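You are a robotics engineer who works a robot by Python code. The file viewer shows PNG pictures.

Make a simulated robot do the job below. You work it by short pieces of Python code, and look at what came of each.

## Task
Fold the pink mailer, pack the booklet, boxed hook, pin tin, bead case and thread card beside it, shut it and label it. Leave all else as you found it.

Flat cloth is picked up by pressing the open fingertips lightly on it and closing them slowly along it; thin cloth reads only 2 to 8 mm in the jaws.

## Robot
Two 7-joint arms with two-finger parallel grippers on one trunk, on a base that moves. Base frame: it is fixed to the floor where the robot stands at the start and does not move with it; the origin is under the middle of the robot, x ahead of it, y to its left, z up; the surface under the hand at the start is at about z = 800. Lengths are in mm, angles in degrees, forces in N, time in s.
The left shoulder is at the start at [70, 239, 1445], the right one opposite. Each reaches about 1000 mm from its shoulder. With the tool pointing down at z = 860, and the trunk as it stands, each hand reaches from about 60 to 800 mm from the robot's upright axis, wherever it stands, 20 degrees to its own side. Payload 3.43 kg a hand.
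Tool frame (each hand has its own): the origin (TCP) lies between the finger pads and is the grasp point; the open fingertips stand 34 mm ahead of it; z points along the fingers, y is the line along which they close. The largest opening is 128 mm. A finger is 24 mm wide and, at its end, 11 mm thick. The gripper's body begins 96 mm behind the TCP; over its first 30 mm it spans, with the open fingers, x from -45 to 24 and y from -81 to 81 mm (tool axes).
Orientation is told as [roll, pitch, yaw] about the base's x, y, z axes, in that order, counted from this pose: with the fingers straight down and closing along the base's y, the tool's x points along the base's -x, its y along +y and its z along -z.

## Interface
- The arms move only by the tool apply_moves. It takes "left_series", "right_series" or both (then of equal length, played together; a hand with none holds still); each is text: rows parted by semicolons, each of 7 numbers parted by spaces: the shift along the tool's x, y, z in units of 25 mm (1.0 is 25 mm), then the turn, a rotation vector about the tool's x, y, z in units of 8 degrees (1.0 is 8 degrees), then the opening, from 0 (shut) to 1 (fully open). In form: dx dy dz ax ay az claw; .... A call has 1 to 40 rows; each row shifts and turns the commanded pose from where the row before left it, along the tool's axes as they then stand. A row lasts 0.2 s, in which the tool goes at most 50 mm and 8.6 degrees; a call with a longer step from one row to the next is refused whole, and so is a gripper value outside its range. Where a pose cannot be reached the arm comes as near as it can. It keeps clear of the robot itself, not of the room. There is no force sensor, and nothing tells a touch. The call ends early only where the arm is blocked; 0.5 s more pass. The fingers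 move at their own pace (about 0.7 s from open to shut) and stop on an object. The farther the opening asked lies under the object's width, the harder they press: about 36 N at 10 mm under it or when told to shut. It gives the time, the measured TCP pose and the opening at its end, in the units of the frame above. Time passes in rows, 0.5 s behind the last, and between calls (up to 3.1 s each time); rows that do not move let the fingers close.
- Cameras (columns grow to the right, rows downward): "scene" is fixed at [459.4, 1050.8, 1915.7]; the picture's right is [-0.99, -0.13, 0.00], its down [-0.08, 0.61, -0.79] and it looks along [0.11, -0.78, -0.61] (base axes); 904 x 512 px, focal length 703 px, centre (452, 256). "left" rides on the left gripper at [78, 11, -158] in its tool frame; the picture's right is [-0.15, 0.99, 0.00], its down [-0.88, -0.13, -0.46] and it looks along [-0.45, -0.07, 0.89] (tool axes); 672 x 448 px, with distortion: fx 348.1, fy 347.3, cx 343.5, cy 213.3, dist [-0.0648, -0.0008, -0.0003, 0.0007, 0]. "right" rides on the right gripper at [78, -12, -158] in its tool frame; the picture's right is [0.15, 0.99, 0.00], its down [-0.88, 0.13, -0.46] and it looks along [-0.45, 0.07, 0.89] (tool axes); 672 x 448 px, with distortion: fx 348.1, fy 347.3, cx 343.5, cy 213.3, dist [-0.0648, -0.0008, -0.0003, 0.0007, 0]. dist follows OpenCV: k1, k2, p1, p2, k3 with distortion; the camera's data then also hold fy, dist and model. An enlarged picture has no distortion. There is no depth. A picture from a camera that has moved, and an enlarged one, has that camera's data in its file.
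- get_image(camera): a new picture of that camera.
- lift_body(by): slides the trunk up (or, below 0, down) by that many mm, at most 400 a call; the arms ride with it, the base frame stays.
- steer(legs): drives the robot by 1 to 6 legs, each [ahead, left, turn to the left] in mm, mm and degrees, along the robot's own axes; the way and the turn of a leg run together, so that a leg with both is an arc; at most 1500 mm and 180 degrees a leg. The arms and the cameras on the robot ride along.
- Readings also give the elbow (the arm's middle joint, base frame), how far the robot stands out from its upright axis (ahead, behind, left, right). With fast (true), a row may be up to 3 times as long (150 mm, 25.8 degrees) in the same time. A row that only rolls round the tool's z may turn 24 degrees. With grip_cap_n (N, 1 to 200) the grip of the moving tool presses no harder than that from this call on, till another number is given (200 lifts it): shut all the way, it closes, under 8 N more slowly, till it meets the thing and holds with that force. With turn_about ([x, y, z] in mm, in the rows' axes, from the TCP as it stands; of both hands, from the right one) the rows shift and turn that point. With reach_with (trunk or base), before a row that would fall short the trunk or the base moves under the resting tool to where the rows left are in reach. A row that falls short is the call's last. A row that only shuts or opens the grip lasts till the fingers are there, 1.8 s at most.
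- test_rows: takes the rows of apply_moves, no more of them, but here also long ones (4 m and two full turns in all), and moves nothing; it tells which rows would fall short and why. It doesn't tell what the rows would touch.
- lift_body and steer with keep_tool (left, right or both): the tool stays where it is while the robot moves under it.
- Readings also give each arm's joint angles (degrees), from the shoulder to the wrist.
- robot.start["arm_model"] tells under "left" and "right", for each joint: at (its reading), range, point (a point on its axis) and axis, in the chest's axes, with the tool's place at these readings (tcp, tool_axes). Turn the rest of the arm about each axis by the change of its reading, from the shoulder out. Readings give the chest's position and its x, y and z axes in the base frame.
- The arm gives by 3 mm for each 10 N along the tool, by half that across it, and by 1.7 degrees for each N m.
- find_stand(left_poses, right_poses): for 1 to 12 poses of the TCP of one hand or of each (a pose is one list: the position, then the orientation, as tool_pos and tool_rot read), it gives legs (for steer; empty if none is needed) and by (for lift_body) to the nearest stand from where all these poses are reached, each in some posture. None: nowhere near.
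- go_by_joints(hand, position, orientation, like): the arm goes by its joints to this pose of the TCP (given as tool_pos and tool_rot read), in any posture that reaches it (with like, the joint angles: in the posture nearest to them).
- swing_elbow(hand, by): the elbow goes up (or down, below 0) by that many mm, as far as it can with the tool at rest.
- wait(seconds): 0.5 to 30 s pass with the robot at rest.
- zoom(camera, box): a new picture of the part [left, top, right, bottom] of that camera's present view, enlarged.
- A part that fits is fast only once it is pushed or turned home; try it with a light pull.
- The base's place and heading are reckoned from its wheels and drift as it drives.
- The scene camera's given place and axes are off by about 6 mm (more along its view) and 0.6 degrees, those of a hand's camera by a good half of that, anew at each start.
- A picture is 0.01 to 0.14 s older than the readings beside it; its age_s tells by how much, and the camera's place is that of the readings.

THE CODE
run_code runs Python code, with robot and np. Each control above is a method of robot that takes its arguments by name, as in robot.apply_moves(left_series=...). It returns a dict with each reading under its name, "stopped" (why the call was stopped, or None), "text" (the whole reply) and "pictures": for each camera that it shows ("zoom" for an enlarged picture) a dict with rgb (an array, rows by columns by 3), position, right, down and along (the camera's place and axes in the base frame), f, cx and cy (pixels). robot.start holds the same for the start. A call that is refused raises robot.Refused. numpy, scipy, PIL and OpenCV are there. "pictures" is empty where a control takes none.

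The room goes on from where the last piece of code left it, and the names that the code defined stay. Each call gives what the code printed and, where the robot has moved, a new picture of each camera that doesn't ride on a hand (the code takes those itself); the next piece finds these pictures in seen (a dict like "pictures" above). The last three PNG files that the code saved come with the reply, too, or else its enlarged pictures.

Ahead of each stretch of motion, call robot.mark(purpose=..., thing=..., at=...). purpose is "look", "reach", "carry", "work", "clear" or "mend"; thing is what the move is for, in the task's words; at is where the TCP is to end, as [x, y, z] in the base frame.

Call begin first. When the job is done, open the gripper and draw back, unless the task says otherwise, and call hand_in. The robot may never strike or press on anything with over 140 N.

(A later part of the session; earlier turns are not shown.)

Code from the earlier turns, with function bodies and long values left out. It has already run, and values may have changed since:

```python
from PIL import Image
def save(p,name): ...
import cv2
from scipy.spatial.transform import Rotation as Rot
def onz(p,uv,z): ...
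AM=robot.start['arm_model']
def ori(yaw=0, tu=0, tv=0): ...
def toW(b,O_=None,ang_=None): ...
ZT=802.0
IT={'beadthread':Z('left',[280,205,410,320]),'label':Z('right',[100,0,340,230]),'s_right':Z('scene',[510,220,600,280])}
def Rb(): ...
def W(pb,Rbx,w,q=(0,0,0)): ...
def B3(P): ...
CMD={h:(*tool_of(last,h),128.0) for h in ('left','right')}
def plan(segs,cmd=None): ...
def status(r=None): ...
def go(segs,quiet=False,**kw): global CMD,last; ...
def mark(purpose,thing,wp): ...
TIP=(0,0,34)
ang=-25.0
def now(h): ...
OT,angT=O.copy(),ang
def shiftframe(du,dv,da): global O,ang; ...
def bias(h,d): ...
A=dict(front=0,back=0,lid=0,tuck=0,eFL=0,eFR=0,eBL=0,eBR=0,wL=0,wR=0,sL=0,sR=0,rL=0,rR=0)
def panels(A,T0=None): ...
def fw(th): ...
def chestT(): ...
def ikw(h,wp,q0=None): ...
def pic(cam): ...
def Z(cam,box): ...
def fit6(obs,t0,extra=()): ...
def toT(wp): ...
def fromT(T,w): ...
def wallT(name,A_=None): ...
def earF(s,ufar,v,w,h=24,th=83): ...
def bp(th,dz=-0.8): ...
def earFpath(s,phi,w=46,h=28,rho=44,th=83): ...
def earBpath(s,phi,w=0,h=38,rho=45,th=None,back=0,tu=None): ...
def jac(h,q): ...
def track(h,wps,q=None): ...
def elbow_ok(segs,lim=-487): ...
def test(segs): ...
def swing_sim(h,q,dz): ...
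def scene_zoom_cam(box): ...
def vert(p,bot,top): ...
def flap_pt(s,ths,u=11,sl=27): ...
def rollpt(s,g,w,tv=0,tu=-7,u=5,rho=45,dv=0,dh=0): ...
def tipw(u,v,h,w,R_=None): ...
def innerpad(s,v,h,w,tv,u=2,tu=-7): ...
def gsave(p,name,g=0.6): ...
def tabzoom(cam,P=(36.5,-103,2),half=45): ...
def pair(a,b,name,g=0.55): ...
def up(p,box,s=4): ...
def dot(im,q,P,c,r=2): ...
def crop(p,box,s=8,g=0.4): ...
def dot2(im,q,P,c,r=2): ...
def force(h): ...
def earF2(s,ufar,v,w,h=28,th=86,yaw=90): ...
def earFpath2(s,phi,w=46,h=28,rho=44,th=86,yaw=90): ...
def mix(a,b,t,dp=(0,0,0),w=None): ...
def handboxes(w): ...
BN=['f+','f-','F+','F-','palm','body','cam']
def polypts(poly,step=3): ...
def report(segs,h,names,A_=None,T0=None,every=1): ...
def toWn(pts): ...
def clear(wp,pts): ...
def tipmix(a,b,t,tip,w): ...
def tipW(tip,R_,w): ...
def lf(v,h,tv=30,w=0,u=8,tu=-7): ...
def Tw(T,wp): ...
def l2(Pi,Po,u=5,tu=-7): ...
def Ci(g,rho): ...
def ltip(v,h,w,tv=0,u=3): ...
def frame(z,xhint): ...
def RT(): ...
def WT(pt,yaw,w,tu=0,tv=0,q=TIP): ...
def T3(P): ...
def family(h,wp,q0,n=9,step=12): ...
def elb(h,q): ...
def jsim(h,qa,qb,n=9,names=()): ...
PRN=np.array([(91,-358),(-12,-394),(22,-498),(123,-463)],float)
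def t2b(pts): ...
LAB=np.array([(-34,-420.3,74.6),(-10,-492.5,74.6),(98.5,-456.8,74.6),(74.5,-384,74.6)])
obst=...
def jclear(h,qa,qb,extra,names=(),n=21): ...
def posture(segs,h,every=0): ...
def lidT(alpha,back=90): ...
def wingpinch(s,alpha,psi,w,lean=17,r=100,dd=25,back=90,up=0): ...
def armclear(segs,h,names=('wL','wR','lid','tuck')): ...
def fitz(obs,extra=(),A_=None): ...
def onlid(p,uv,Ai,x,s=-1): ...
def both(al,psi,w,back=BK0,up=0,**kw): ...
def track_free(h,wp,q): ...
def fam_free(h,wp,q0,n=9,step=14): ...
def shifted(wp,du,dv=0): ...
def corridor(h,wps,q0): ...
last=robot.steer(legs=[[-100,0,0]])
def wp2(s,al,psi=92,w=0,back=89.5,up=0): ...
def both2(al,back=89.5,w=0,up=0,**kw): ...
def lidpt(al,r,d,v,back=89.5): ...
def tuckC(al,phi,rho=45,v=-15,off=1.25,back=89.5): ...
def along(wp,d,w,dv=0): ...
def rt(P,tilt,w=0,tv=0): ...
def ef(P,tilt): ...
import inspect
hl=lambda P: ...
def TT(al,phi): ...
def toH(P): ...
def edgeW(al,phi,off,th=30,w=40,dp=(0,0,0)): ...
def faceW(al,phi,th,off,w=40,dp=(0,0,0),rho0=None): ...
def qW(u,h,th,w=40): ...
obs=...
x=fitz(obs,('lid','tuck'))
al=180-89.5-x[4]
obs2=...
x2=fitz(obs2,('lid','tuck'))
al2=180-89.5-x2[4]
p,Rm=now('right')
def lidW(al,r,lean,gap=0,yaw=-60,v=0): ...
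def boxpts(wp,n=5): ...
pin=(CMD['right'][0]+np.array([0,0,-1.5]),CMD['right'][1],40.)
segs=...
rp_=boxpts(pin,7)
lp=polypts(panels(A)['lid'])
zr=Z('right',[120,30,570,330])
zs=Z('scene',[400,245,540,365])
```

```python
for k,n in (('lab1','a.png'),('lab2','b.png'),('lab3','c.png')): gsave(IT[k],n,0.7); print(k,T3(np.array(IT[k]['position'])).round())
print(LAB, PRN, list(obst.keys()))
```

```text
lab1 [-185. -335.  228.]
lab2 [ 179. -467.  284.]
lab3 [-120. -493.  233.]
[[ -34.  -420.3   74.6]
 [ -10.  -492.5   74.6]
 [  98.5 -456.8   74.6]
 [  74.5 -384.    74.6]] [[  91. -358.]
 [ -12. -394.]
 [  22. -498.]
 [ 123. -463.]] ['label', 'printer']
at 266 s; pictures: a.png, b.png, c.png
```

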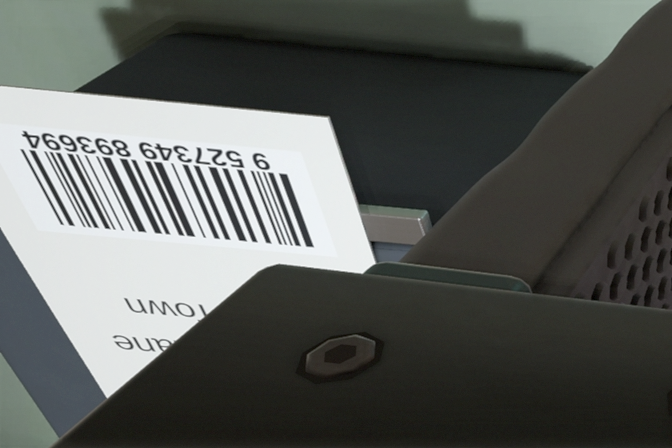

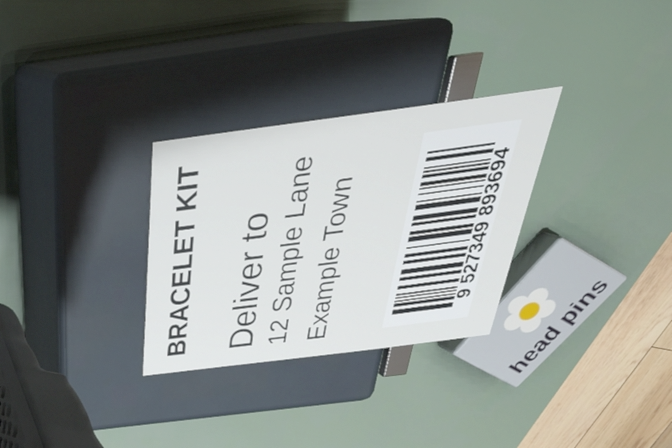

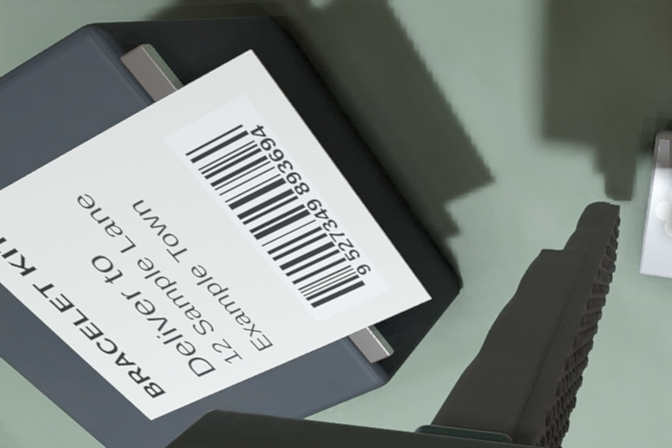

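```python
def labW(pt,yaw,pitch,w,q=TIP,fr='T'):
    a=np.radians(yaw); t=np.radians(pitch)
    Rx=frame((np.cos(a)*np.cos(t),np.sin(a)*np.cos(t),-np.sin(t)),(-np.sin(a),np.cos(a),0))
    if fr=='B': return W(pt,Rx,w,q)
    Rw=RT()@Rx; P=np.r_[OT,ZT]+RT()@np.array(pt,float); return (P-Rw@np.array(q,float),Rw,float(w))
print(np.array(AM['right']['range']).tolist())
c,Rc=chestT(); print('chest',T3(c).round(),'shoulder',T3(c+Rc@jac('right',np.array(last['right_joint angles'],float))[3][1]).round())
for yaw,pitch in ((0,8),(-10,8),(8,8)):
    g=labW((-5,-451,75),yaw,pitch,30)
    print(yaw,pitch)
    for q in family('right',g,[-7,26,-80,90,-79,-40,0],n=6,step=15): print('   ',q.round(),elb('right',q).round())
```

```text
[[-66.0, 170.0], [-23.0, 147.0], [-147.0, 147.0], [2.0, 144.0], [-164.0, 164.0], [-115.0, 115.0], [-172.0, 172.0]]
chest [-514.   53.  644.] shoulder [-451. -186.  645.]
0 8
    [  40.   57. -125.   83.  -67.  -79. -110.] [-303. -533.  439.]
    [  34.   59. -114.   83.  -72.  -74. -111.] [-328. -540.  434.]
    [  26.   60. -102.   83.  -76.  -70. -113.] [-353. -544.  428.]
    [  19.   61.  -91.   83.  -80.  -65. -114.] [-376. -545.  420.]
    [  11.   60.  -79.   83.  -84.  -61. -115.] [-399. -543.  412.]
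    [   4.   59.  -68.   83.  -88.  -56. -115.] [-422. -540.  403.]
    [  -2.   57.  -56.   83.  -92.  -51. -115.] [-445. -533.  391.]
    [  -8.   55.  -45.   83.  -98.  -46. -114.] [-469. -523.  378.]
    [ -13.   51.  -35.   83. -105.  -40. -113.] [-492. -508.  363.]
    [ -17.   47.  -25.   83. -113.  -34. -110.] [-512. -490.  348.]
    [ -19.   43.  -18.   83. -122.  -29. -105.] [-529. -470.  332.]
-10 8
    [  44.   53. -130.   87.  -54.  -87. -114.] [-278. -516.  432.]
    [  37.   56. -119.   87.  -58.  -83. -117.] [-306. -526.  426.]
    [  30.   58. -107.   87.  -62.  -78. -120.] [-333. -532.  419.]
    [  23.   58.  -96.   87.  -66.  -74. -122.] [-358. -535.  411.]
    [  15.   58.  -84.   87.  -69.  -69. -124.] [-383. -535.  403.]
    [   8.   58.  -73.   87.  -73.  -65. -126.] [-408. -532.  393.]
    [   1.   56.  -62.   87.  -77.  -59. -127.] [-433. -525.  382.]
    [  -6.   53.  -50.   87.  -81.  -54. -128.] [-459. -515.  369.]
    [ -11.   50.  -39.   87.  -86.  -48. -129.] [-485. -500.  354.]
    [ -16.   45.  -29.   87.  -91.  -41. -130.] [-509. -480.  337.]
    [ -19.   40.  -19.   87.  -98.  -34. -129.] [-531. -455.  319.]
8 8
    [  38.   59. -122.   78.  -78.  -74. -104.] [-315. -540.  444.]
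    [  32.   61. -111.   78.  -83.  -70. -105.] [-339. -546.  438.]
    [  24.   62.  -99.   78.  -88.  -65. -105.] [-362. -549.  432.]
    [  17.   62.  -87.   78.  -92.  -61. -105.] [-383. -549.  425.]
    [  10.   61.  -76.   78.  -97.  -57. -105.] [-404. -547.  417.]
    [   3.   60.  -65.   78. -102.  -52. -104.] [-426. -543.  407.]
    [  -3.   58.  -53.   78. -108.  -48. -102.] [-447. -536.  396.]
    [  -9.   56.  -43.   78. -115.  -43. -100.] [-468. -527.  384.]
    [ -13.   52.  -33.   78. -123.  -38.  -96.] [-488. -514.  370.]
    [ -16.   49.  -25.   78. -132.  -34.  -91.] [-505. -499.  355.]
    [ -18.   45.  -18.   78. -142.  -31.  -84.] [-518. -483.  342.]
at 266 s; pictures: none, as the robot has not moved
```

```python
for yaw,pitch in ((0,8),(-12,8)):
    g=labW((-5,-451,75),yaw,pitch,30)
    print(yaw,pitch)
    for q in family('right',g,[-19,40,-19,87,-100,-34,-120],n=9,step=15): print('   ',q.round(),elb('right',q).round())
```

```text
0 8
    [  35.   59. -116.   83.  -71.  -75. -111.] [-323. -539.  435.]
    [  28.   60. -105.   83.  -75.  -71. -113.] [-348. -543.  429.]
    [  20.   61.  -93.   83.  -79.  -66. -114.] [-371. -545.  422.]
    [  13.   61.  -82.   83.  -83.  -62. -115.] [-394. -544.  414.]
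    [   6.   60.  -70.   83.  -87.  -57. -115.] [-417. -541.  405.]
    [  -1.   58.  -59.   83.  -91.  -52. -115.] [-440. -535.  394.]
    [  -7.   55.  -48.   83.  -97.  -47. -115.] [-464. -525.  381.]
    [ -12.   52.  -37.   83. -103.  -41. -113.] [-487. -512.  367.]
    [ -16.   48.  -27.   83. -111.  -36. -110.] [-508. -494.  351.]
    [ -19.   44.  -19.   83. -120.  -30. -106.] [-526. -474.  335.]
    [ -20.   40.  -12.   83. -130.  -26. -100.] [-538. -455.  321.]
    [ -21.   36.   -7.   83. -141.  -23.  -92.] [-547. -437.  309.]
    [ -22.   33.   -3.   83. -152.  -21.  -84.] [-553. -420.  299.]
    [ -22.   31.    1.   83. -164.  -20.  -75.] [-556. -405.  291.]
    [ -22.   31.    1.   83. -164.  -20.  -75.] [-556. -405.  290.]
    [ -22.   31.    1.   83. -164.  -20.  -75.] [-556. -405.  290.]
    [ -22.   31.    1.   83. -164.  -20.  -75.] [-556. -405.  290.]
-12 8
    [  28.   57. -104.   88.  -61.  -78. -122.] [-338. -530.  414.]
    [  21.   58.  -92.   88.  -65.  -74. -124.] [-364. -532.  406.]
    [  13.   58.  -81.   88.  -68.  -69. -126.] [-389. -531.  397.]
    [   6.   57.  -70.   88.  -72.  -64. -128.] [-414. -527.  387.]
    [  -1.   55.  -58.   88.  -76.  -59. -130.] [-440. -520.  375.]
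    [  -7.   52.  -47.   88.  -80.  -54. -131.] [-466. -508.  361.]
    [ -13.   48.  -36.   88.  -85.  -47. -132.] [-492. -491.  345.]
    [ -17.   43.  -26.   88.  -90.  -40. -133.] [-517. -468.  328.]
    [ -20.   38.  -17.   88.  -97.  -33. -132.] [-537. -441.  310.]
    [ -21.   32.   -9.   88. -105.  -26. -129.] [-552. -410.  293.]
    [ -22.   27.   -2.   88. -115.  -20. -124.] [-561. -382.  279.]
    [ -22.   24.    3.   88. -126.  -16. -117.] [-564. -360.  269.]
    [ -21.   21.    6.   88. -137.  -14. -108.] [-565. -343.  262.]
    [ -21.   19.    9.   88. -148.  -12.  -99.] [-565. -330.  257.]
    [ -21.   17.   11.   88. -160.  -11.  -89.] [-565. -319.  253.]
    [ -21.   17.   12.   88. -164.  -11.  -85.] [-564. -315.  251.]
    [ -21.   17.   12.   88. -164.  -11.  -85.] [-564. -315.  251.]
at 266 s; pictures: none, as the robot has not moved
```

```python
shiftframe(0,0,0)
segs=[{'left':lidW(19,90,27),'n':2},{'left':lidW(15,90,26),'right':qW(-71,78,82),'n':2},
{'left':lidW(11,90,25),'right':qW(-84,90,76),'n':1},{'left':lidW(7.5,90,24),'right':qW(-98,102,68),'n':1},{'left':lidW(4.5,90,23),'right':qW(-110,112,60),'n':1},{'left':lidW(2,90,22),'right':qW(-118,118,52),'n':1},{'left':lidW(0.3,90,21),'n':1},{'left':lidW(-1.2,90,20),'n':2}]
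print(test(segs)); posture(segs,'left'); posture(segs,'right')
print([clear(t['left'],boxpts(t['right'],6))[0] for t in plan(segs)[2]])
mark('work','lid of the pink mailer',segs[-1]['left'])
go(segs); print(force('right'),force('left'))
zr=Z('right',[130,0,560,260]); gsave(zr,'a.png',0.7)
zs=Z('scene',[400,245,540,365]); gsave(zs,'b.png',0.8)
pl=pic('left'); gsave(pl,'c.png',0.7)
```

```text
right elbow nearest the wall: -325 at row 10; end [  3.  23. -68. 131. -23. -93.  61.] [-417. -325.  240.]
11 rows: every row is in reach
True
left joint margins [112.  29.  58.  67.  78.  26. 159.] elbow v 302.0 313.0 u min -88.0 h min 411.0 end [ 57.   7. -89.  75.  78. -84.  13.]
right joint margins [ 69.  37.  79.  13. 141.   7. 111.] elbow v -325.0 -267.0 u min -417.0 h min 238.0 end [  3.  23. -68. 131. -23. -93.  61.]
[33.3, 31.0, 29.8, 25.8, 46.1, 64.4, 78.3, 88.6, 89.3, 89.5, 89.8]
t 268.7 11 rows
left tcp [ -7.2  -1.6 107.8] err [ 1.6 -0.1  1.9] rot err [-0.  -0.  -0.1] w 0.1 /0 q [57, 8, -89, 77, 78, -84, 14] elb [-30. 314. 409.]
right tcp [-143.3    1.3  137. ] err [ 0.7 -1.2 -2.4] rot err [-0.2 -0.3 -0.2] w 40.5 /40 q [3, 23, -69, 131, -24, -93, 61] elb [-419. -305.  239.]
[ 5. -3.  2.] [ 7. -3.  7.]
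at 269 s; pictures: scene, a.png, b.png, c.png
```

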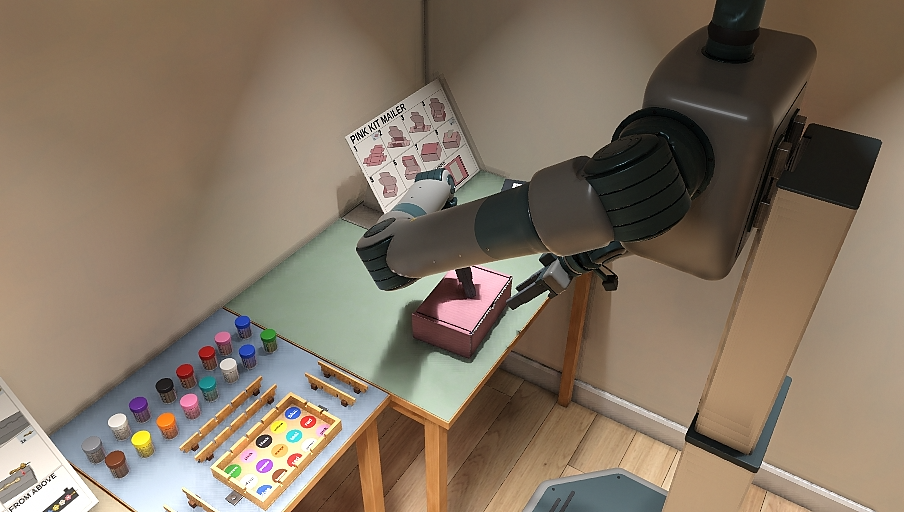

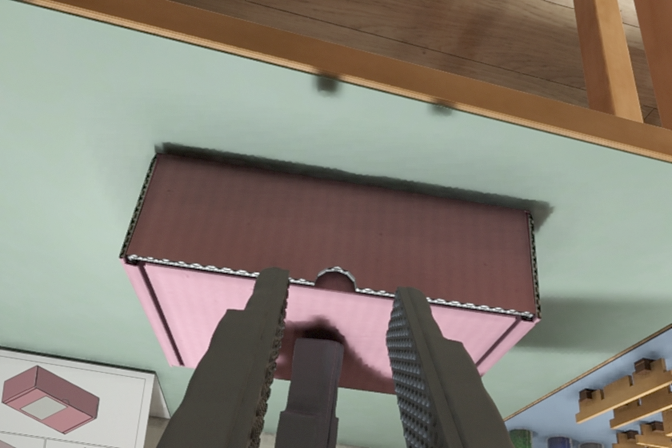

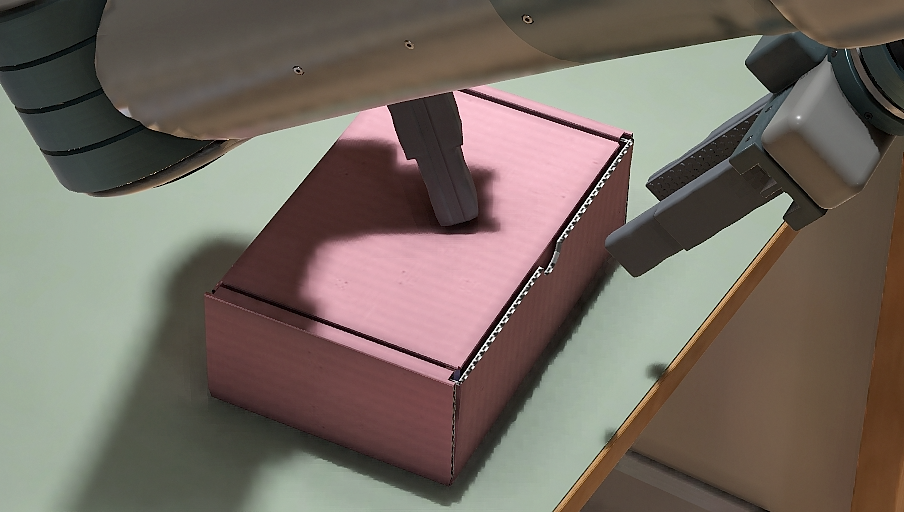

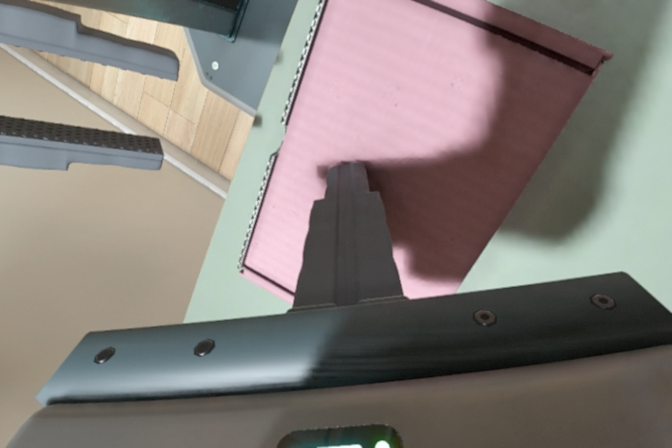

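```python
z1=Z('right',[200,130,290,190]); z2=Z('right',[410,160,500,220]); pair(z1,z2,'a.png',0.7)
ps=pic('scene')
for uv in [(390,395),(300,510),(447,428),(225,308),(100,505)]: print(uv,T3(onz(ps,uv,800)).round())
print([ (k,v) for k,v in last.items() if 'stand' in k or 'heading' in k])
gsave(Z('scene',[280,330,760,512]),'b.png',0.8)
gsave(Z('scene',[470,150,580,220]),'c.png',0.7)
```

```text
(390, 395) [-24. 285.  -2.]
(300, 510) [-47. 582.  -2.]
(447, 428) [-168.  292.   -2.]
(225, 308) [459. 282.  -2.]
(100, 505) [256. 765.  -2.]
[('robot x, y, heading', [164.9, 113.0, -25.4]), ('stands out', [623.0, 299.0, 337.0, 455.0])]
at 269 s; pictures: a.png, b.png, c.png
```

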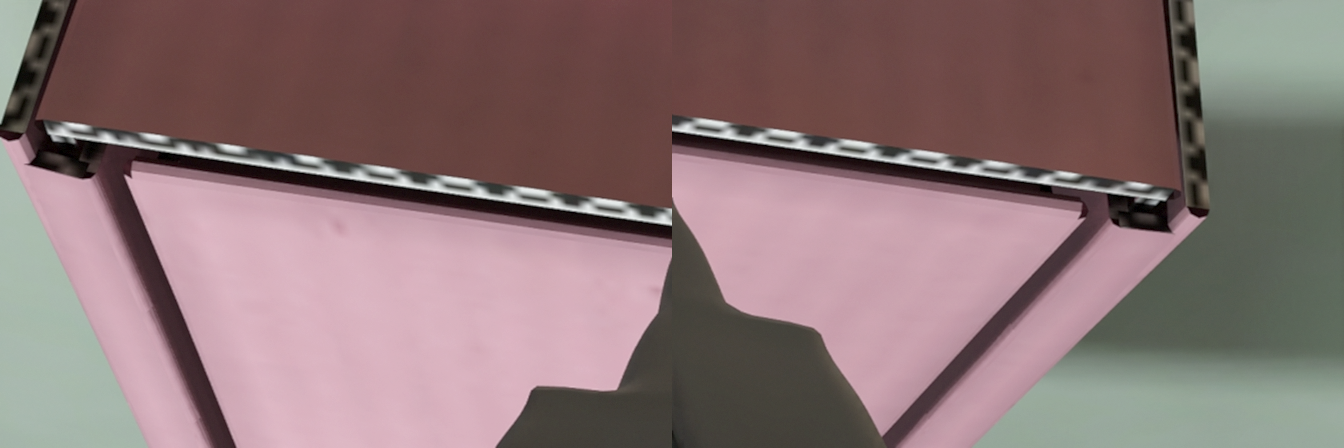

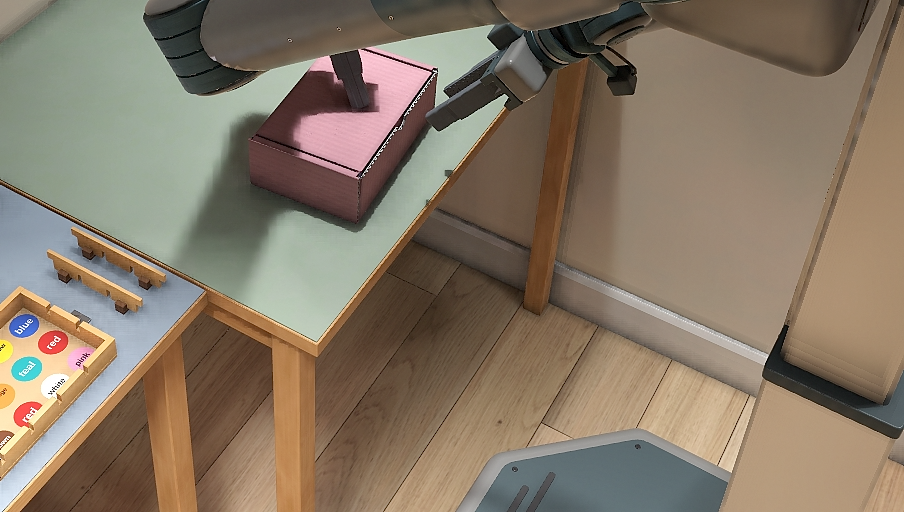

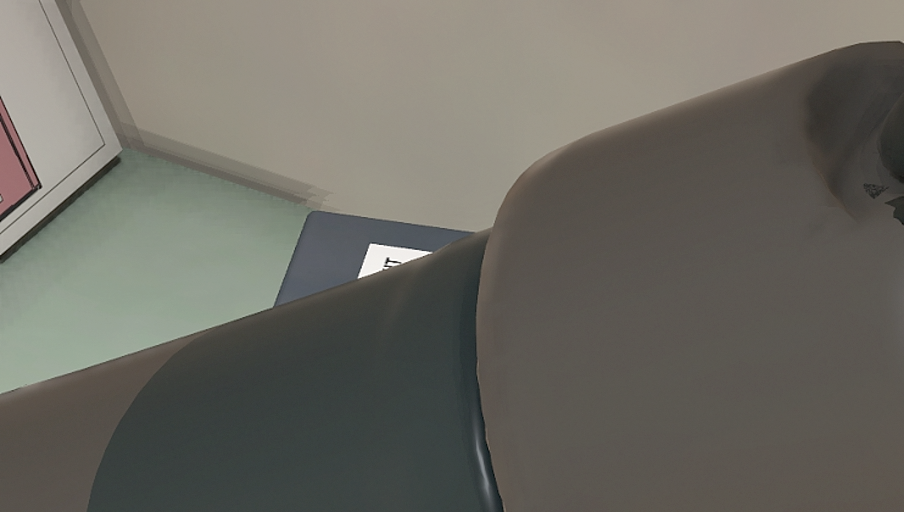

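```python
A.update(lid=90.5,tuck=88)
def lidobs(z1,z2,c): return [(z1,c[0],lambda P:P['front'][1]+[-1,0,0]),(z2,c[1],lambda P:P['front'][6]+[-1,0,0]),(z1,c[2],lambda P:P['lid'][1]+[0,0,1]),(z2,c[3],lambda P:P['lid'][2]+[0,0,1])]
o_=lidobs(z1,z2,[(45,122),(500,192),(130,173),(413,215)])+[(zr,(154,153),(-71,-109.5,0)),(zr,(533,210),(-71,109.5,0)),(pl,(593,74),lambda P:P['lid'][3]+[0,0,1]),(pl,(244,266),lambda P:P['lid'][1]+[0,0,1])]
x=fitz(o_,('lid',)); print('alpha',90.5-x[4])
upL=W((20,0,135),ori(-60,12,0),0,TIP)
mark('clear','lid of the pink mailer',upL)
go([{'left':lidW(-1.2,90,20,12),'n':2},{'left':upL}])
z1b=Z('right',[200,130,290,190]); z2b=Z('right',[410,160,500,220]); pair(z1b,z2b,'a.png',0.7)
zs=Z('scene',[400,245,540,365]); gsave(zs,'b.png',0.8)
```

```text
du,dv,da,dz [-2.67  2.78  0.88  1.28] {'lid': 90.8} res [ 1.5  0.4  1.4 -0.7  0.4 -1.1  0.7  1.  -0.3  0.6  0.5  1.1 -0.4 -1.5
  0.8  0.1 -1.1 -0.1 -0.5  1.1 -0.1 -1.8  1.1  0.5]
alpha -0.2675383893984531
t 270.1 4 rows
left tcp [ 27.3   2.9 167. ] err [ 0.3  2.9 -1.3] rot err [-0.1 -0.2  0. ] w 0.1 /0 q [62, 11, -88, 85, 74, -87, 20] elb [ -9. 327. 444.]
right tcp [-143.2   -0.5  137.5] err [ 0.8 -3.  -1.9] rot err [-0.2 -0.3 -0.2] w 40.5 /40 q [3, 23, -69, 131, -24, -93, 61] elb [-419. -305.  239.]
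at 270 s; pictures: scene, a.png, b.png
```

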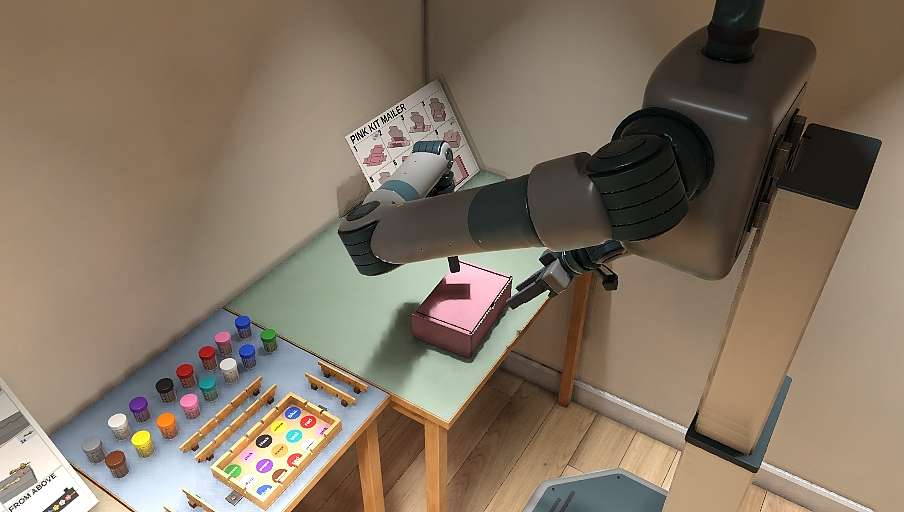

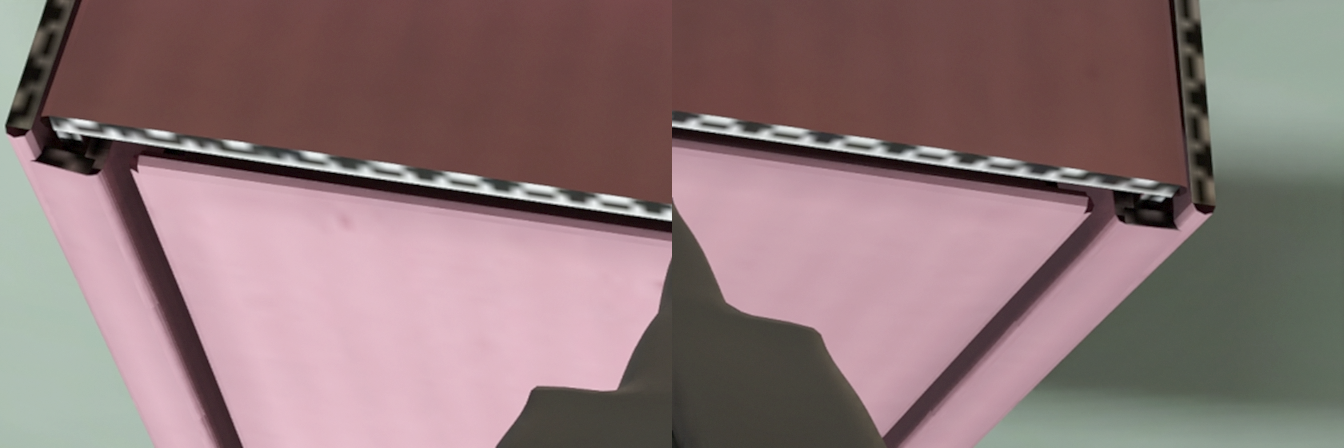

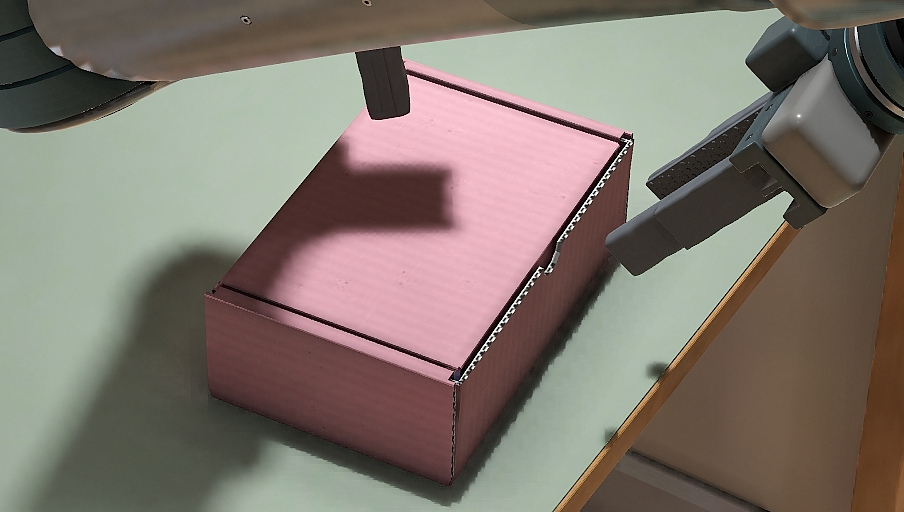

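```python
shiftframe(-2.2,2.6,0.9); A.update(lid=90.5,tuck=88)
pr=pic('right'); gsave(pr,'a.png',0.7)
zc=Z('right',[10,185,200,330]); Image.fromarray(np.ascontiguousarray(zc['rgb'][::-1,::-1])).save('b.png')
zc2=Z('scene',[400,110,490,200]); save(zc2,'c.png')
```

```text
at 270 s; pictures: a.png, b.png, c.png
```

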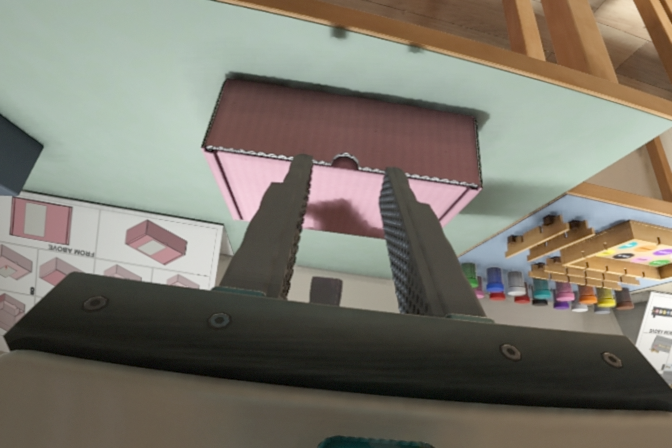

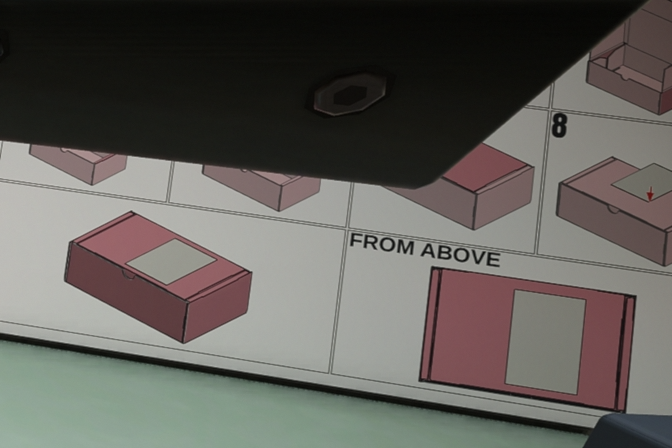

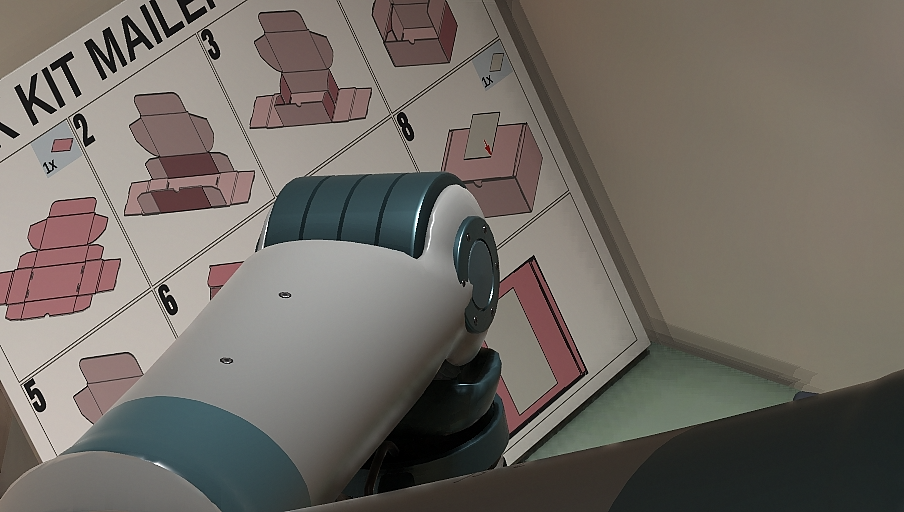

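```python
zc=Z('right',[2,188,82,250]); Image.fromarray(np.ascontiguousarray((255*(zc['rgb'][::-1,::-1]/255.)**0.6).astype(np.uint8))).save('a.png')
zc3=Z('right',[115,210,195,272]); Image.fromarray(np.ascontiguousarray((255*(zc3['rgb'][::-1,::-1]/255.)**0.6).astype(np.uint8))).save('b.png')
```

```text
at 270 s; pictures: a.png, b.png
```

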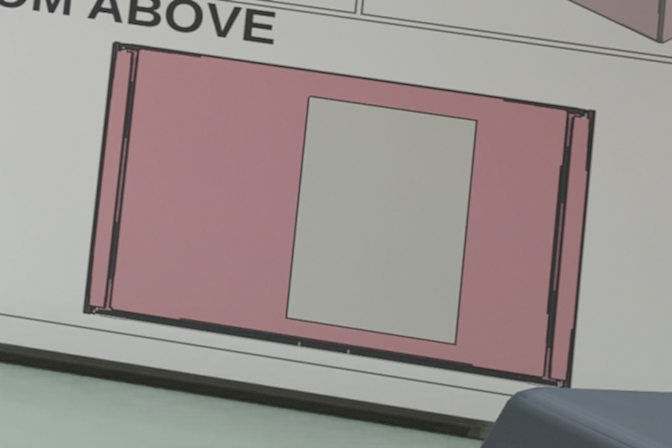

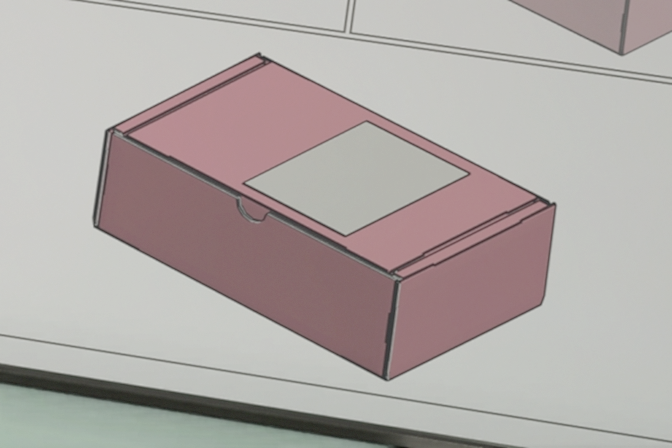

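```python
Hm=cv2.getPerspectiveTransform(np.float32([(114,42),(595,111),(569,387),(84,313)]),np.float32([(71,109.7),(71,-109.7),(-71,-109.7),(-71,109.7)]))
q_=cv2.perspectiveTransform(np.float32([[(309,97),(477,121),(456,345),(286,318),(299,344),(348,351),(139,49),(567,110),(544,376),(112,308)]]),Hm)[0]; print(q_.round(1)); print(q_[:4].mean(0))
Hm=cv2.getPerspectiveTransform(np.float32([(257,53),(556,205),(400,281),(107,130)]),np.float32([(71,109.7),(71,-109.7),(-71,-109.7),(-71,109.7)]))
q_=cv2.perspectiveTransform(np.float32([[(366,121),(470,174),(346,236),(243,183)]]),Hm)[0]; print(q_.round(1)); print(q_[:4].mean(0))
```

```text
[[ 57.   18.7]
 [ 57.2 -57.7]
 [-58.5 -58.1]
 [-57.9  18.7]
 [-70.1  11.7]
 [-69.8 -10.5]
 [ 69.2  98. ]
 [ 69.5 -97.2]
 [-67.4 -98.3]
 [-66.3  97.3]]
[ -0.55 -19.63]
[[ 59.5  19.9]
 [ 59.5 -56.5]
 [-55.2 -57.1]
 [-55.2  19.7]]
[  2.17 -18.48]
at 270 s; pictures: none, as the robot has not moved
```

```python
def labR(yawL,pitch,rel):
    """hand orientation (table/box axes) for a label whose long axis has yaw yawL and slopes down by pitch; hand yawed by rel about the label's normal"""
    R0_=frame((1,0,0),(0,1,0))
    return (Rot.from_euler('z',yawL,degrees=True)*Rot.from_euler('y',pitch,degrees=True)*Rot.from_euler('z',rel,degrees=True)).as_matrix()@R0_
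def TW(pt,Rx,w,q=TIP):
    Rw=RT()@Rx; P=np.r_[OT,ZT]+RT()@np.array(pt,float); return (P-Rw@np.array(q,float),Rw,float(w))
REL=-20
def sim(dv,du=0):
    sh=RT()@np.array([du,dv,0.]); S=lambda wp:(wp[0]-sh,wp[1],wp[2])
    look=TW((-85,-425,135),labR(18.3,22,REL),30); g=TW((-8,-451.7,75),labR(18.3,8,REL),24); up=TW((-25,-440,125),labR(18.3,9,REL),0)
    pl_=W((-43,-19.5,90),labR(0,9,REL),0,TIP)
    segs=[{'right':S(look)},{'right':S(g)},{'right':S(up)},{'right':S(pl_)}]
    print('dv',dv,du); tr=plan(segs)[2]; o=track('right',[t['right'] for t in tr]); rg=np.array(AM['right']['range'])
    Q=np.array([q for q,e in o]); E=np.array([e for q,e in o])+[du,dv,0]
    print(' margins',np.minimum(Q-rg[:,0],rg[:,1]-Q).min(0).round(),'elbow vmin',E[:,1].min().round(),'at',Q[E[:,1].argmin()].round(),'end',Q[-1].round(),E[-1].round(),len(tr))
    print(' worst elbow',min(elb('right',q)[1] for q in family('right',S(g),Q[E[:,1].argmin()],n=6,step=15))+dv)
for dv in (0,100,130,160): sim(dv)
print(ang-angT, T3(toW([0,0,0])))
```

```text
dv 0 0
 margins [25.  0. 82. 10. 73. 28.  0.] elbow vmin -520.0 at [-30.  53. -29. 126. -43. -40. 142.] end [-31. -23. -11.  92.  33.  28.  33.] [-620.  -13.  291.] 27
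 worst elbow -415.6306158954958
dv 100 0
 margins [22.  0. 61.  9. 51. 29.  0.] elbow vmin -448.0 at [-36.  59. -21. 121. -48. -33. 153.] end [-32. -23.   3. 100.   7.  16.  62.] [-626.   80.  291.] 27
 worst elbow -375.4331019717051
dv 130 0
 margins [22.  0. 82.  9. 73. 29.  0.] elbow vmin -424.0 at [-34.  61. -24. 123. -45. -34. 148.] end [-31. -23.   7. 101.  -8.  14.  78.] [-623.  108.  289.] 28
 worst elbow -365.40522858546353
dv 160 0
 margins [21.  1. 82.  9. 72. 29.  0.] elbow vmin -400.0 at [-36.  62. -21. 121. -47. -32. 152.] end [-31. -22.  10. 102. -17.  13.  90.] [-622.  126.  283.] 28
 worst elbow -344.4862961513038
5.68648007813637 [-30.6   10.29   0.  ]
at 270 s; pictures: none, as the robot has not moved
```

```python
def labR(yawL,pitch,rel,side=1):
    R0_=frame((1,0,0),(0,side,0))
    return (Rot.from_euler('z',yawL,degrees=True)*Rot.from_euler('y',pitch,degrees=True)*Rot.from_euler('z',rel,degrees=True)).as_matrix()@R0_
rg=np.array(AM['right']['range'])
def sim2(dv,side,rel,seeds,du=0):
    sh=RT()@np.array([du,dv,0.]); S=lambda wp:(wp[0]-sh,wp[1],wp[2])
    g=S(TW((-8,-451.7,75),labR(18.3,8,rel,side),24)); up=S(TW((-25,-440,125),labR(18.3,9,rel,side),0)); pl_=S(W((-43,-19.5,90),labR(0,9,rel,side),0,TIP))
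    tr=plan([{'right':up},{'right':pl_}],{'right':g,'left':CMD['left']})[2]
    print('dv',dv,'side',side,'rel',rel)
    for s in seeds:
        q,e,_=ikw('right',g,s)
        for q in family('right',g,q,n=5,step=22):
            o=track('right',[t['right'] for t in tr],q); Q=np.array([q]+[q_ for q_,e in o]); E=np.array([e for q_,e in o])+[du,dv,0]
            print('  ',q.round(),(elb('right',q)+[du,dv,0]).round(),'marg',np.minimum(Q-rg[:,0],rg[:,1]-Q).min(0).round(),'end',Q[-1].round(),E[-1].round())
        print()
sim2(120,1,-20,[[0,55,-55,70,-95,-60,-110],[0,55,-55,70,85,60,70]])
sim2(120,-1,-28,[[0,55,-55,70,-95,-60,70]])
```

```text
dv 120 side 1 rel -20
   [  39.   59. -128.   67.  -70.  -78.  -95.] [-314. -422.  446.] marg [94. 50. 17. 39. 92.  4. 18.] end [  28.   27. -112.  101.  -52. -111. -154.] [-276. -238.  291.]
   [  30.   62. -111.   67.  -77.  -72.  -97.] [-345. -430.  441.] marg [88. 52. 36. 39. 87. 10. 14.] end [  22.   29. -103.  101.  -58. -105. -158.] [-310. -248.  281.]
   [ 20.  63. -94.  67. -85. -66. -98.] [-375. -433.  433.] marg [79. 53. 53. 39. 79. 19.  9.] end [  13.   30.  -90.  101.  -65.  -96. -163.] [-364. -253.  267.]
   [ 10.  62. -77.  67. -92. -60. -98.] [-403. -432.  423.] marg [68. 52. 70. 39. 72. 30.  5.] end [   2.   29.  -74.  101.  -73.  -85. -167.] [-428. -245.  255.]
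   [   1.   61.  -60.   67. -100.  -54.  -97.] [-430. -426.  410.] marg [57. 51. 76. 39. 64. 32.  4.] end [  -1.   28.  -71.  101.  -74.  -83. -168.] [-442. -241.  252.]
   [  -7.   57.  -44.   67. -110.  -48.  -95.] [-458. -415.  394.] marg [46. 51. 78. 39. 54. 34.  3.] end [  -2.   28.  -69.  101.  -75.  -81. -169.] [-450. -238.  251.]
   [ -13.   53.  -29.   67. -123.  -41.  -90.] [-482. -398.  374.] marg [ 37.  24. 118.  39.  41.  74.   4.] end [ -28.    1.  -21.  101. -106.  -36. -168.] [-622.  -64.  252.]
   [ -16.   48.  -16.   67. -137.  -36.  -83.] [-502. -377.  353.] marg [ 34.   7. 131.  39.  18.  79.  33.] end [ -32.  -16.   -2.  101. -146.  -18. -139.] [-635.   51.  276.]
   [ -17.   43.   -6.   67. -153.  -32.  -74.] [-514. -355.  333.] marg [ 34.   4. 138.  39.   3.  83.  46.] end [ -32.  -19.    1.  101. -161.  -16. -126.] [-631.   73.  282.]

   [  39.   59. -128.   67.  110.   78.   85.] [-313. -422.  446.] marg [94. 50. 17. 39. 34.  4. 87.] end [  28.   27. -112.  101.  128.  111.   26.] [-276. -238.  291.]
   [  30.   62. -111.   67.  103.   72.   83.] [-345. -430.  441.] marg [88. 52. 36. 39. 42. 10. 89.] end [  22.   29. -103.  101.  122.  105.   22.] [-310. -248.  281.]
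   [ 20.  63. -94.  67.  95.  66.  82.] [-375. -433.  433.] marg [79. 53. 53. 39. 49. 19. 90.] end [ 13.  30. -90. 101. 115.  96.  17.] [-364. -253.  267.]
   [ 10.  62. -77.  67.  88.  60.  82.] [-403. -432.  423.] marg [69. 52. 70. 39. 54. 29. 90.] end [  3.  29. -76. 101. 108.  86.  13.] [-422. -246.  256.]
   [  1.  61. -60.  67.  80.  54.  83.] [-430. -426.  410.] marg [58. 48. 86. 39. 59. 40. 89.] end [ -7.  25. -61. 101. 101.  75.  10.] [-483. -224.  247.]
   [ -7.  57. -44.  67.  70.  48.  85.] [-458. -415.  394.] marg [ 46.  41. 102.  39.  65.  54.  87.] end [-17.  18. -45. 101.  93.  61.   8.] [-547. -180.  242.]
   [-13.  53. -29.  67.  57.  41.  90.] [-482. -398.  374.] marg [ 37.  26. 118.  39.  78.  74.  82.] end [-27.   3. -23. 101.  76.  38.  11.] [-618.  -76.  250.]
   [-16.  48. -16.  67.  43.  36.  97.] [-502. -377.  353.] marg [ 34.   7. 131.  39. 113.  79.  75.] end [-32. -16.  -2. 101.  34.  18.  41.] [-635.   51.  276.]
   [-17.  43.  -6.  67.  27.  32. 106.] [-514. -355.  333.] marg [ 35.   2. 138.  39. 134.  83.  66.] end [-31. -21.   4. 101.   8.  15.  64.] [-628.   87.  286.]

dv 120 side -1 rel -28
   [  38.   59. -124.   72.  -62.  -79.   77.] [-316. -422.  443.] marg [ 89.  47.  22.  39. 101.   2.  95.] end [  23.   24. -104.   98.  -53. -113.   22.] [-297. -215.  272.]
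   [  28.   61. -106.   72.  -69.  -73.   74.] [-349. -429.  436.] marg [87. 48. 40. 39. 95.  4. 98.] end [  21.   25. -100.   98.  -55. -111.   20.] [-310. -218.  268.]
   [ 18.  62. -89.  72. -75. -67.  72.] [-380. -431.  427.] marg [ 78.  48.  58.  39.  89.  13. 100.] end [  12.   25.  -87.   98.  -64. -102.   15.] [-365. -221.  253.]
   [  8.  61. -72.  72. -82. -61.  71.] [-410. -428.  416.] marg [ 68.  47.  74.  39.  82.  23. 101.] end [  2.  24. -73.  98. -72. -92.  11.] [-422. -211.  241.]
   [ -2.  59. -55.  72. -89. -54.  70.] [-440. -420.  401.] marg [ 57.  43.  87.  39.  75.  34. 102.] end [ -7.  20. -60.  98. -79. -81.   8.] [-479. -188.  234.]
   [-10.  55. -39.  72. -99. -47.  71.] [-471. -405.  382.] marg [ 46.  37. 101.  39.  65.  46. 101.] end [-15.  14. -46.  98. -87. -69.   6.] [-536. -147.  232.]
   [ -15.   49.  -24.   72. -110.  -39.   74.] [-498. -383.  359.] marg [ 38.  26. 118.  39.  54.  63.  98.] end [ -23.    3.  -29.   98. -100.  -52.    7.] [-592.  -74.  240.]
   [ -18.   44.  -12.   72. -124.  -32.   80.] [-517. -357.  335.] marg [ 36.   6. 135.  39.  33.  83.  92.] end [ -30.  -17.   -6.   98. -131.  -28.   25.] [-622.   61.  273.]
   [ -19.   38.   -2.   72. -140.  -27.   89.] [-528. -330.  315.] marg [ 36.   1. 133.  39.   6.  88.  83.] end [ -30.  -22.   -0.   98. -146.  -24.   37.] [-617.   96.  285.]
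at 270 s; pictures: none, as the robot has not moved
```

```python
zz_=Z('scene',[470,150,580,220])
for uv in [(130,148),(305,210),(311,211),(369,243)]: print(uv,T3(onz(zz_,uv,800)).round(),T3(onz(zz_,uv,876)).round())
REL=-25
def sim(dv,du=0):
    sh=RT()@np.array([du,dv,0.]); S=lambda wp:(wp[0]-sh,wp[1],wp[2])
    look=TW((-80,-430,140),labR(18.3,20,REL,-1),30); g=TW((-8,-451.7,75),labR(18.3,8,REL,-1),24); up=TW((-25,-440,125),labR(18.3,9,REL,-1),0)
    pl_=W((-43,-19.5,90),labR(0,9,REL,-1),0,TIP)
    segs=[{'right':S(look)},{'right':S(g)},{'right':S(up)},{'right':S(pl_)}]
    print('dv',dv,du); tr=plan(segs)[2]; o=track('right',[t['right'] for t in tr])
    Q=np.array([q for q,e in o]); E=np.array([e for q,e in o])+[du,dv,0]
    print(' margins',np.minimum(Q-rg[:,0],rg[:,1]-Q).min(0).round(),'elbow vmin',E[:,1].min().round(),'at',Q[E[:,1].argmin()].round(),'end',Q[-1].round(),E[-1].round(),len(tr))
    hp=np.array([T3(toW(b)) for b in boxpts(g,3)]); print(' hand v min',hp[:,1].min().round(),'h min over table',hp[hp[:,0]>-175][:,2].min().round())
for dv in (100,120): sim(dv)
```

```text
(130, 148) [ 273. -579.   -2.] [ 210. -470.   74.]
(305, 210) [ 188. -576.   -2.] [ 131. -467.   74.]
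(311, 211) [ 185. -577.   -2.] [ 129. -467.   74.]
(369, 243) [ 154. -568.   -2.] [  99. -459.   74.]
dv 100 0
 margins [ 70.  47.  67.   9.  82.  21. 100.] elbow vmin -500.0 at [  7.  78. -80. 103. -68. -61.  51.] end [  5.  24. -78.  98. -70. -93.  11.] [-405. -231.  243.] 27
 hand v min -551.0 h min over table 9.0
dv 120 0
 margins [70. 49. 68.  9. 80. 21. 97.] elbow vmin -482.0 at [  6.  79. -79. 100. -70. -60.  55.] end [  4.  26. -77.  99. -70. -92.  12.] [-411. -228.  249.] 28
 hand v min -551.0 h min over table 9.0
at 270 s; pictures: 816_zoom.png
```

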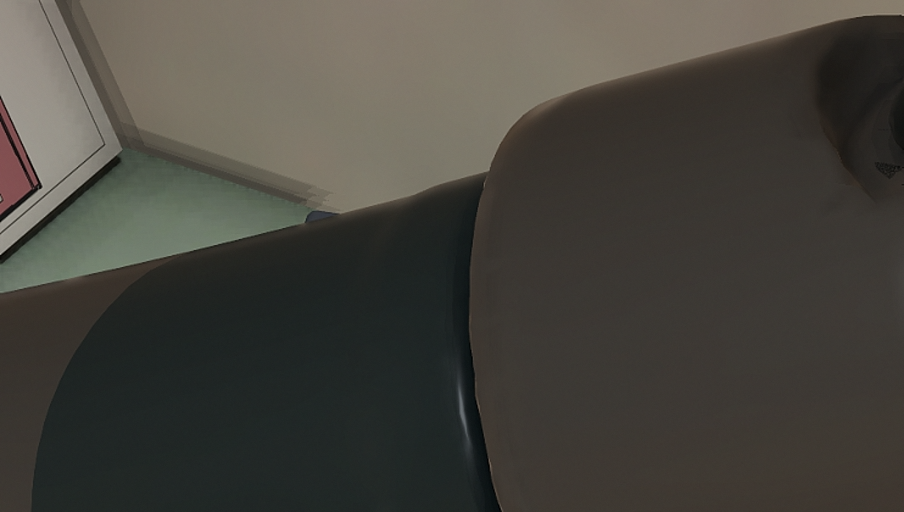

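```python
def sim(dv,du=0):
    sh=RT()@np.array([du,dv,0.]); S=lambda wp:(wp[0]-sh,wp[1],wp[2])
    look=TW((-75,-425,122),labR(18.3,15,REL,-1),30); g=TW((-8,-451.7,75),labR(18.3,8.5,REL,-1),24); up=TW((-25,-440,112),labR(18.3,9,REL,-1),0)
    pl_=W((-43,-19.5,90),labR(0,9,REL,-1),0,TIP)
    segs=[{'right':S(look)},{'right':S(g)},{'right':S(up)},{'right':S(pl_)}]
    print('dv',dv,du); tr=plan(segs)[2]; o=track('right',[t['right'] for t in tr])
    Q=np.array([q for q,e in o]); E=np.array([e for q,e in o])+[du,dv,0]
    print(' margins',np.minimum(Q-rg[:,0],rg[:,1]-Q).min(0).round(),'elbow vmin',E[:,1].min().round(),'at',Q[E[:,1].argmin()].round(),'end',Q[-1].round(),E[-1].round(),len(tr))
for dv,du in ((150,0),(170,0),(170,-30),(200,0)): sim(dv,du)
```

```text
dv 150 0
 margins [70. 51. 68. 10. 77. 22. 92.] elbow vmin -443.0 at [  5.  75. -78.  99. -70. -63.  61.] end [  4.  30. -76. 101. -70. -91.  14.] [-417. -221.  259.] 26
dv 170 0
 margins [69. 51. 69. 10. 75. 22. 87.] elbow vmin -424.0 at [  4.  76. -77.  96. -72. -62.  64.] end [  3.  32. -75. 101. -70. -89.  15.] [-422. -216.  266.] 27
dv 170 -30
 margins [70. 51. 71. 11. 73. 22. 86.] elbow vmin -422.0 at [  7.  75. -76.  94. -71. -58.  63.] end [  5.  31. -73. 100. -68. -87.  14.] [-437. -212.  265.] 27
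dv 200 0
 margins [67. 52. 70. 10. 71. 22. 81.] elbow vmin -396.0 at [  3.  76. -76.  92. -74. -60.  69.] end [  1.  35. -72. 102. -70. -87.  17.] [-431. -208.  277.] 27
at 270 s; pictures: none, as the robot has not moved
```

```python
def ride(legs):
    global last,CMD
    b0=np.array(last['robot x, y, heading'],float); r=robot.steer(legs=legs); last=r; b1=np.array(r['robot x, y, heading'],float)
    Rz=Rot.from_euler('z',b1[2]-b0[2],degrees=True).as_matrix()
    for h in CMD: p,Rm,w=CMD[h]; CMD[h]=(Rz@(p-np.r_[b0[:2],0])+np.r_[b1[:2],0],Rz@Rm,w)
    print(r['stopped'],r['time_s'],b1); status(r)
gl=TW((-8,-451.7,75),labR(18.3,8.5,REL,-1),24)
mark('reach','label',gl)
ride([[0,170,0]])
pl=pic('left'); gsave(pl,'a.png',0.7); pr=pic('right'); gsave(pr,'b.png',0.7)
```

```text
None 272.1 [233.8 266.2 -26.2]
left tcp [ 48.6 170.5 168. ] err [ 6.4 13.3 -0.3] rot err [-0.  -0.1  0.8] w 0.1 /0 q [62, 11, -88, 85, 74, -87, 20] elb [ 18. 495. 447.]
right tcp [-122.4  171.7  137.8] err [ 6.3  6.9 -1.6] rot err [-0.2 -0.3  0.5] w 40.5 /40 q [3, 23, -69, 131, -24, -93, 61] elb [-404. -123.  237.]
at 272 s; pictures: scene, a.png, b.png
```

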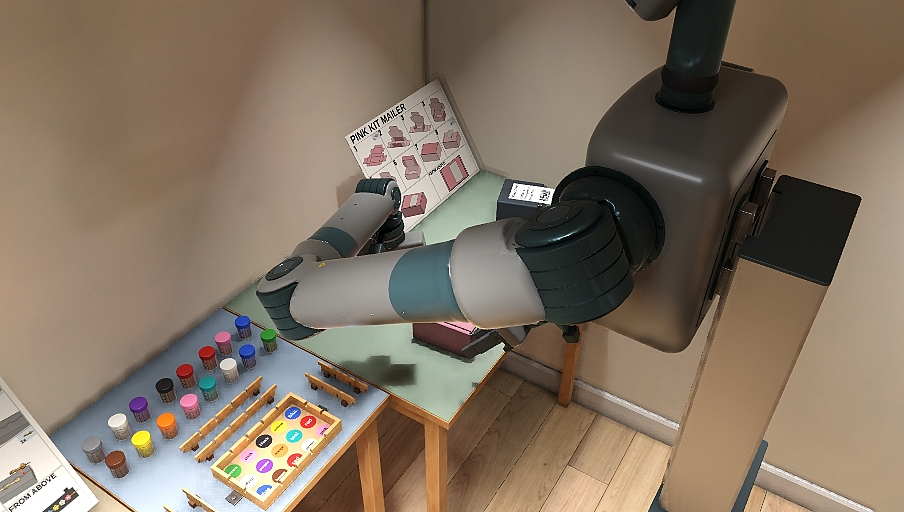

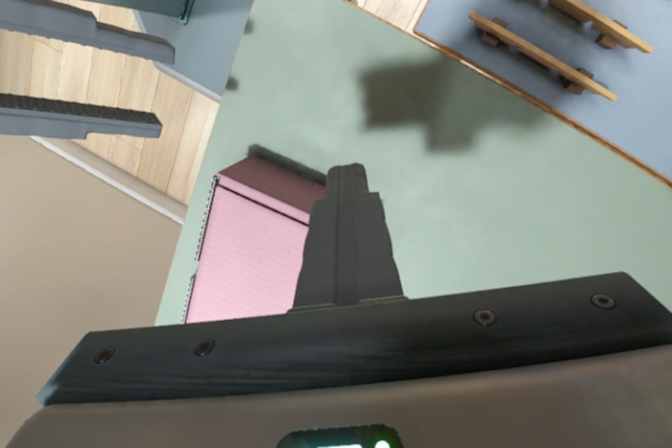

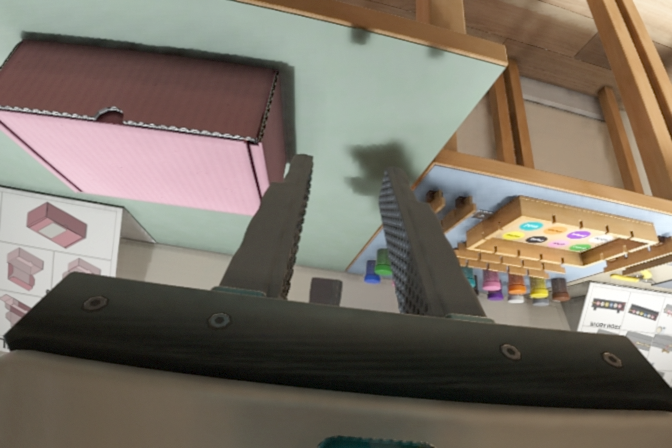

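```python
print({k:v for k,v in last.items() if k not in ('pictures','text')})
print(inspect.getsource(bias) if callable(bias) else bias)
zr=Z('right',[0,20,300,220]); gsave(zr,'a.png',0.7)
zl=Z('left',[150,130,350,330]); gsave(zl,'b.png',0.7)
zs=Z('scene',[490,165,570,225]); gsave(zs,'c.png',0.9)
```

```text
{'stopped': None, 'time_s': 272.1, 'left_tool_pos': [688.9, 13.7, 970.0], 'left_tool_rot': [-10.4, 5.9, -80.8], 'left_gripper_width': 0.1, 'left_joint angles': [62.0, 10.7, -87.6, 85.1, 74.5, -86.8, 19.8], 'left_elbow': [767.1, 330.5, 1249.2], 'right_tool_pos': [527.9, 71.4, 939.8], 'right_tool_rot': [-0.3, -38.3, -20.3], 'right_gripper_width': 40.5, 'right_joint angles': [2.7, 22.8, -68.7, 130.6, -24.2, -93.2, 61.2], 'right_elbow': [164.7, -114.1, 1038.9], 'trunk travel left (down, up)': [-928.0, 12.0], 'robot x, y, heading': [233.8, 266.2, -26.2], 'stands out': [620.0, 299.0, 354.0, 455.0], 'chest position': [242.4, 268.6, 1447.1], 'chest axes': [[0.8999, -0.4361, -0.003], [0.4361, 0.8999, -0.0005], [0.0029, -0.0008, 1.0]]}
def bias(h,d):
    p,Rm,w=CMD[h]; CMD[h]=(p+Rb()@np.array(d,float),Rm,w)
at 272 s; pictures: a.png, b.png, c.png
```

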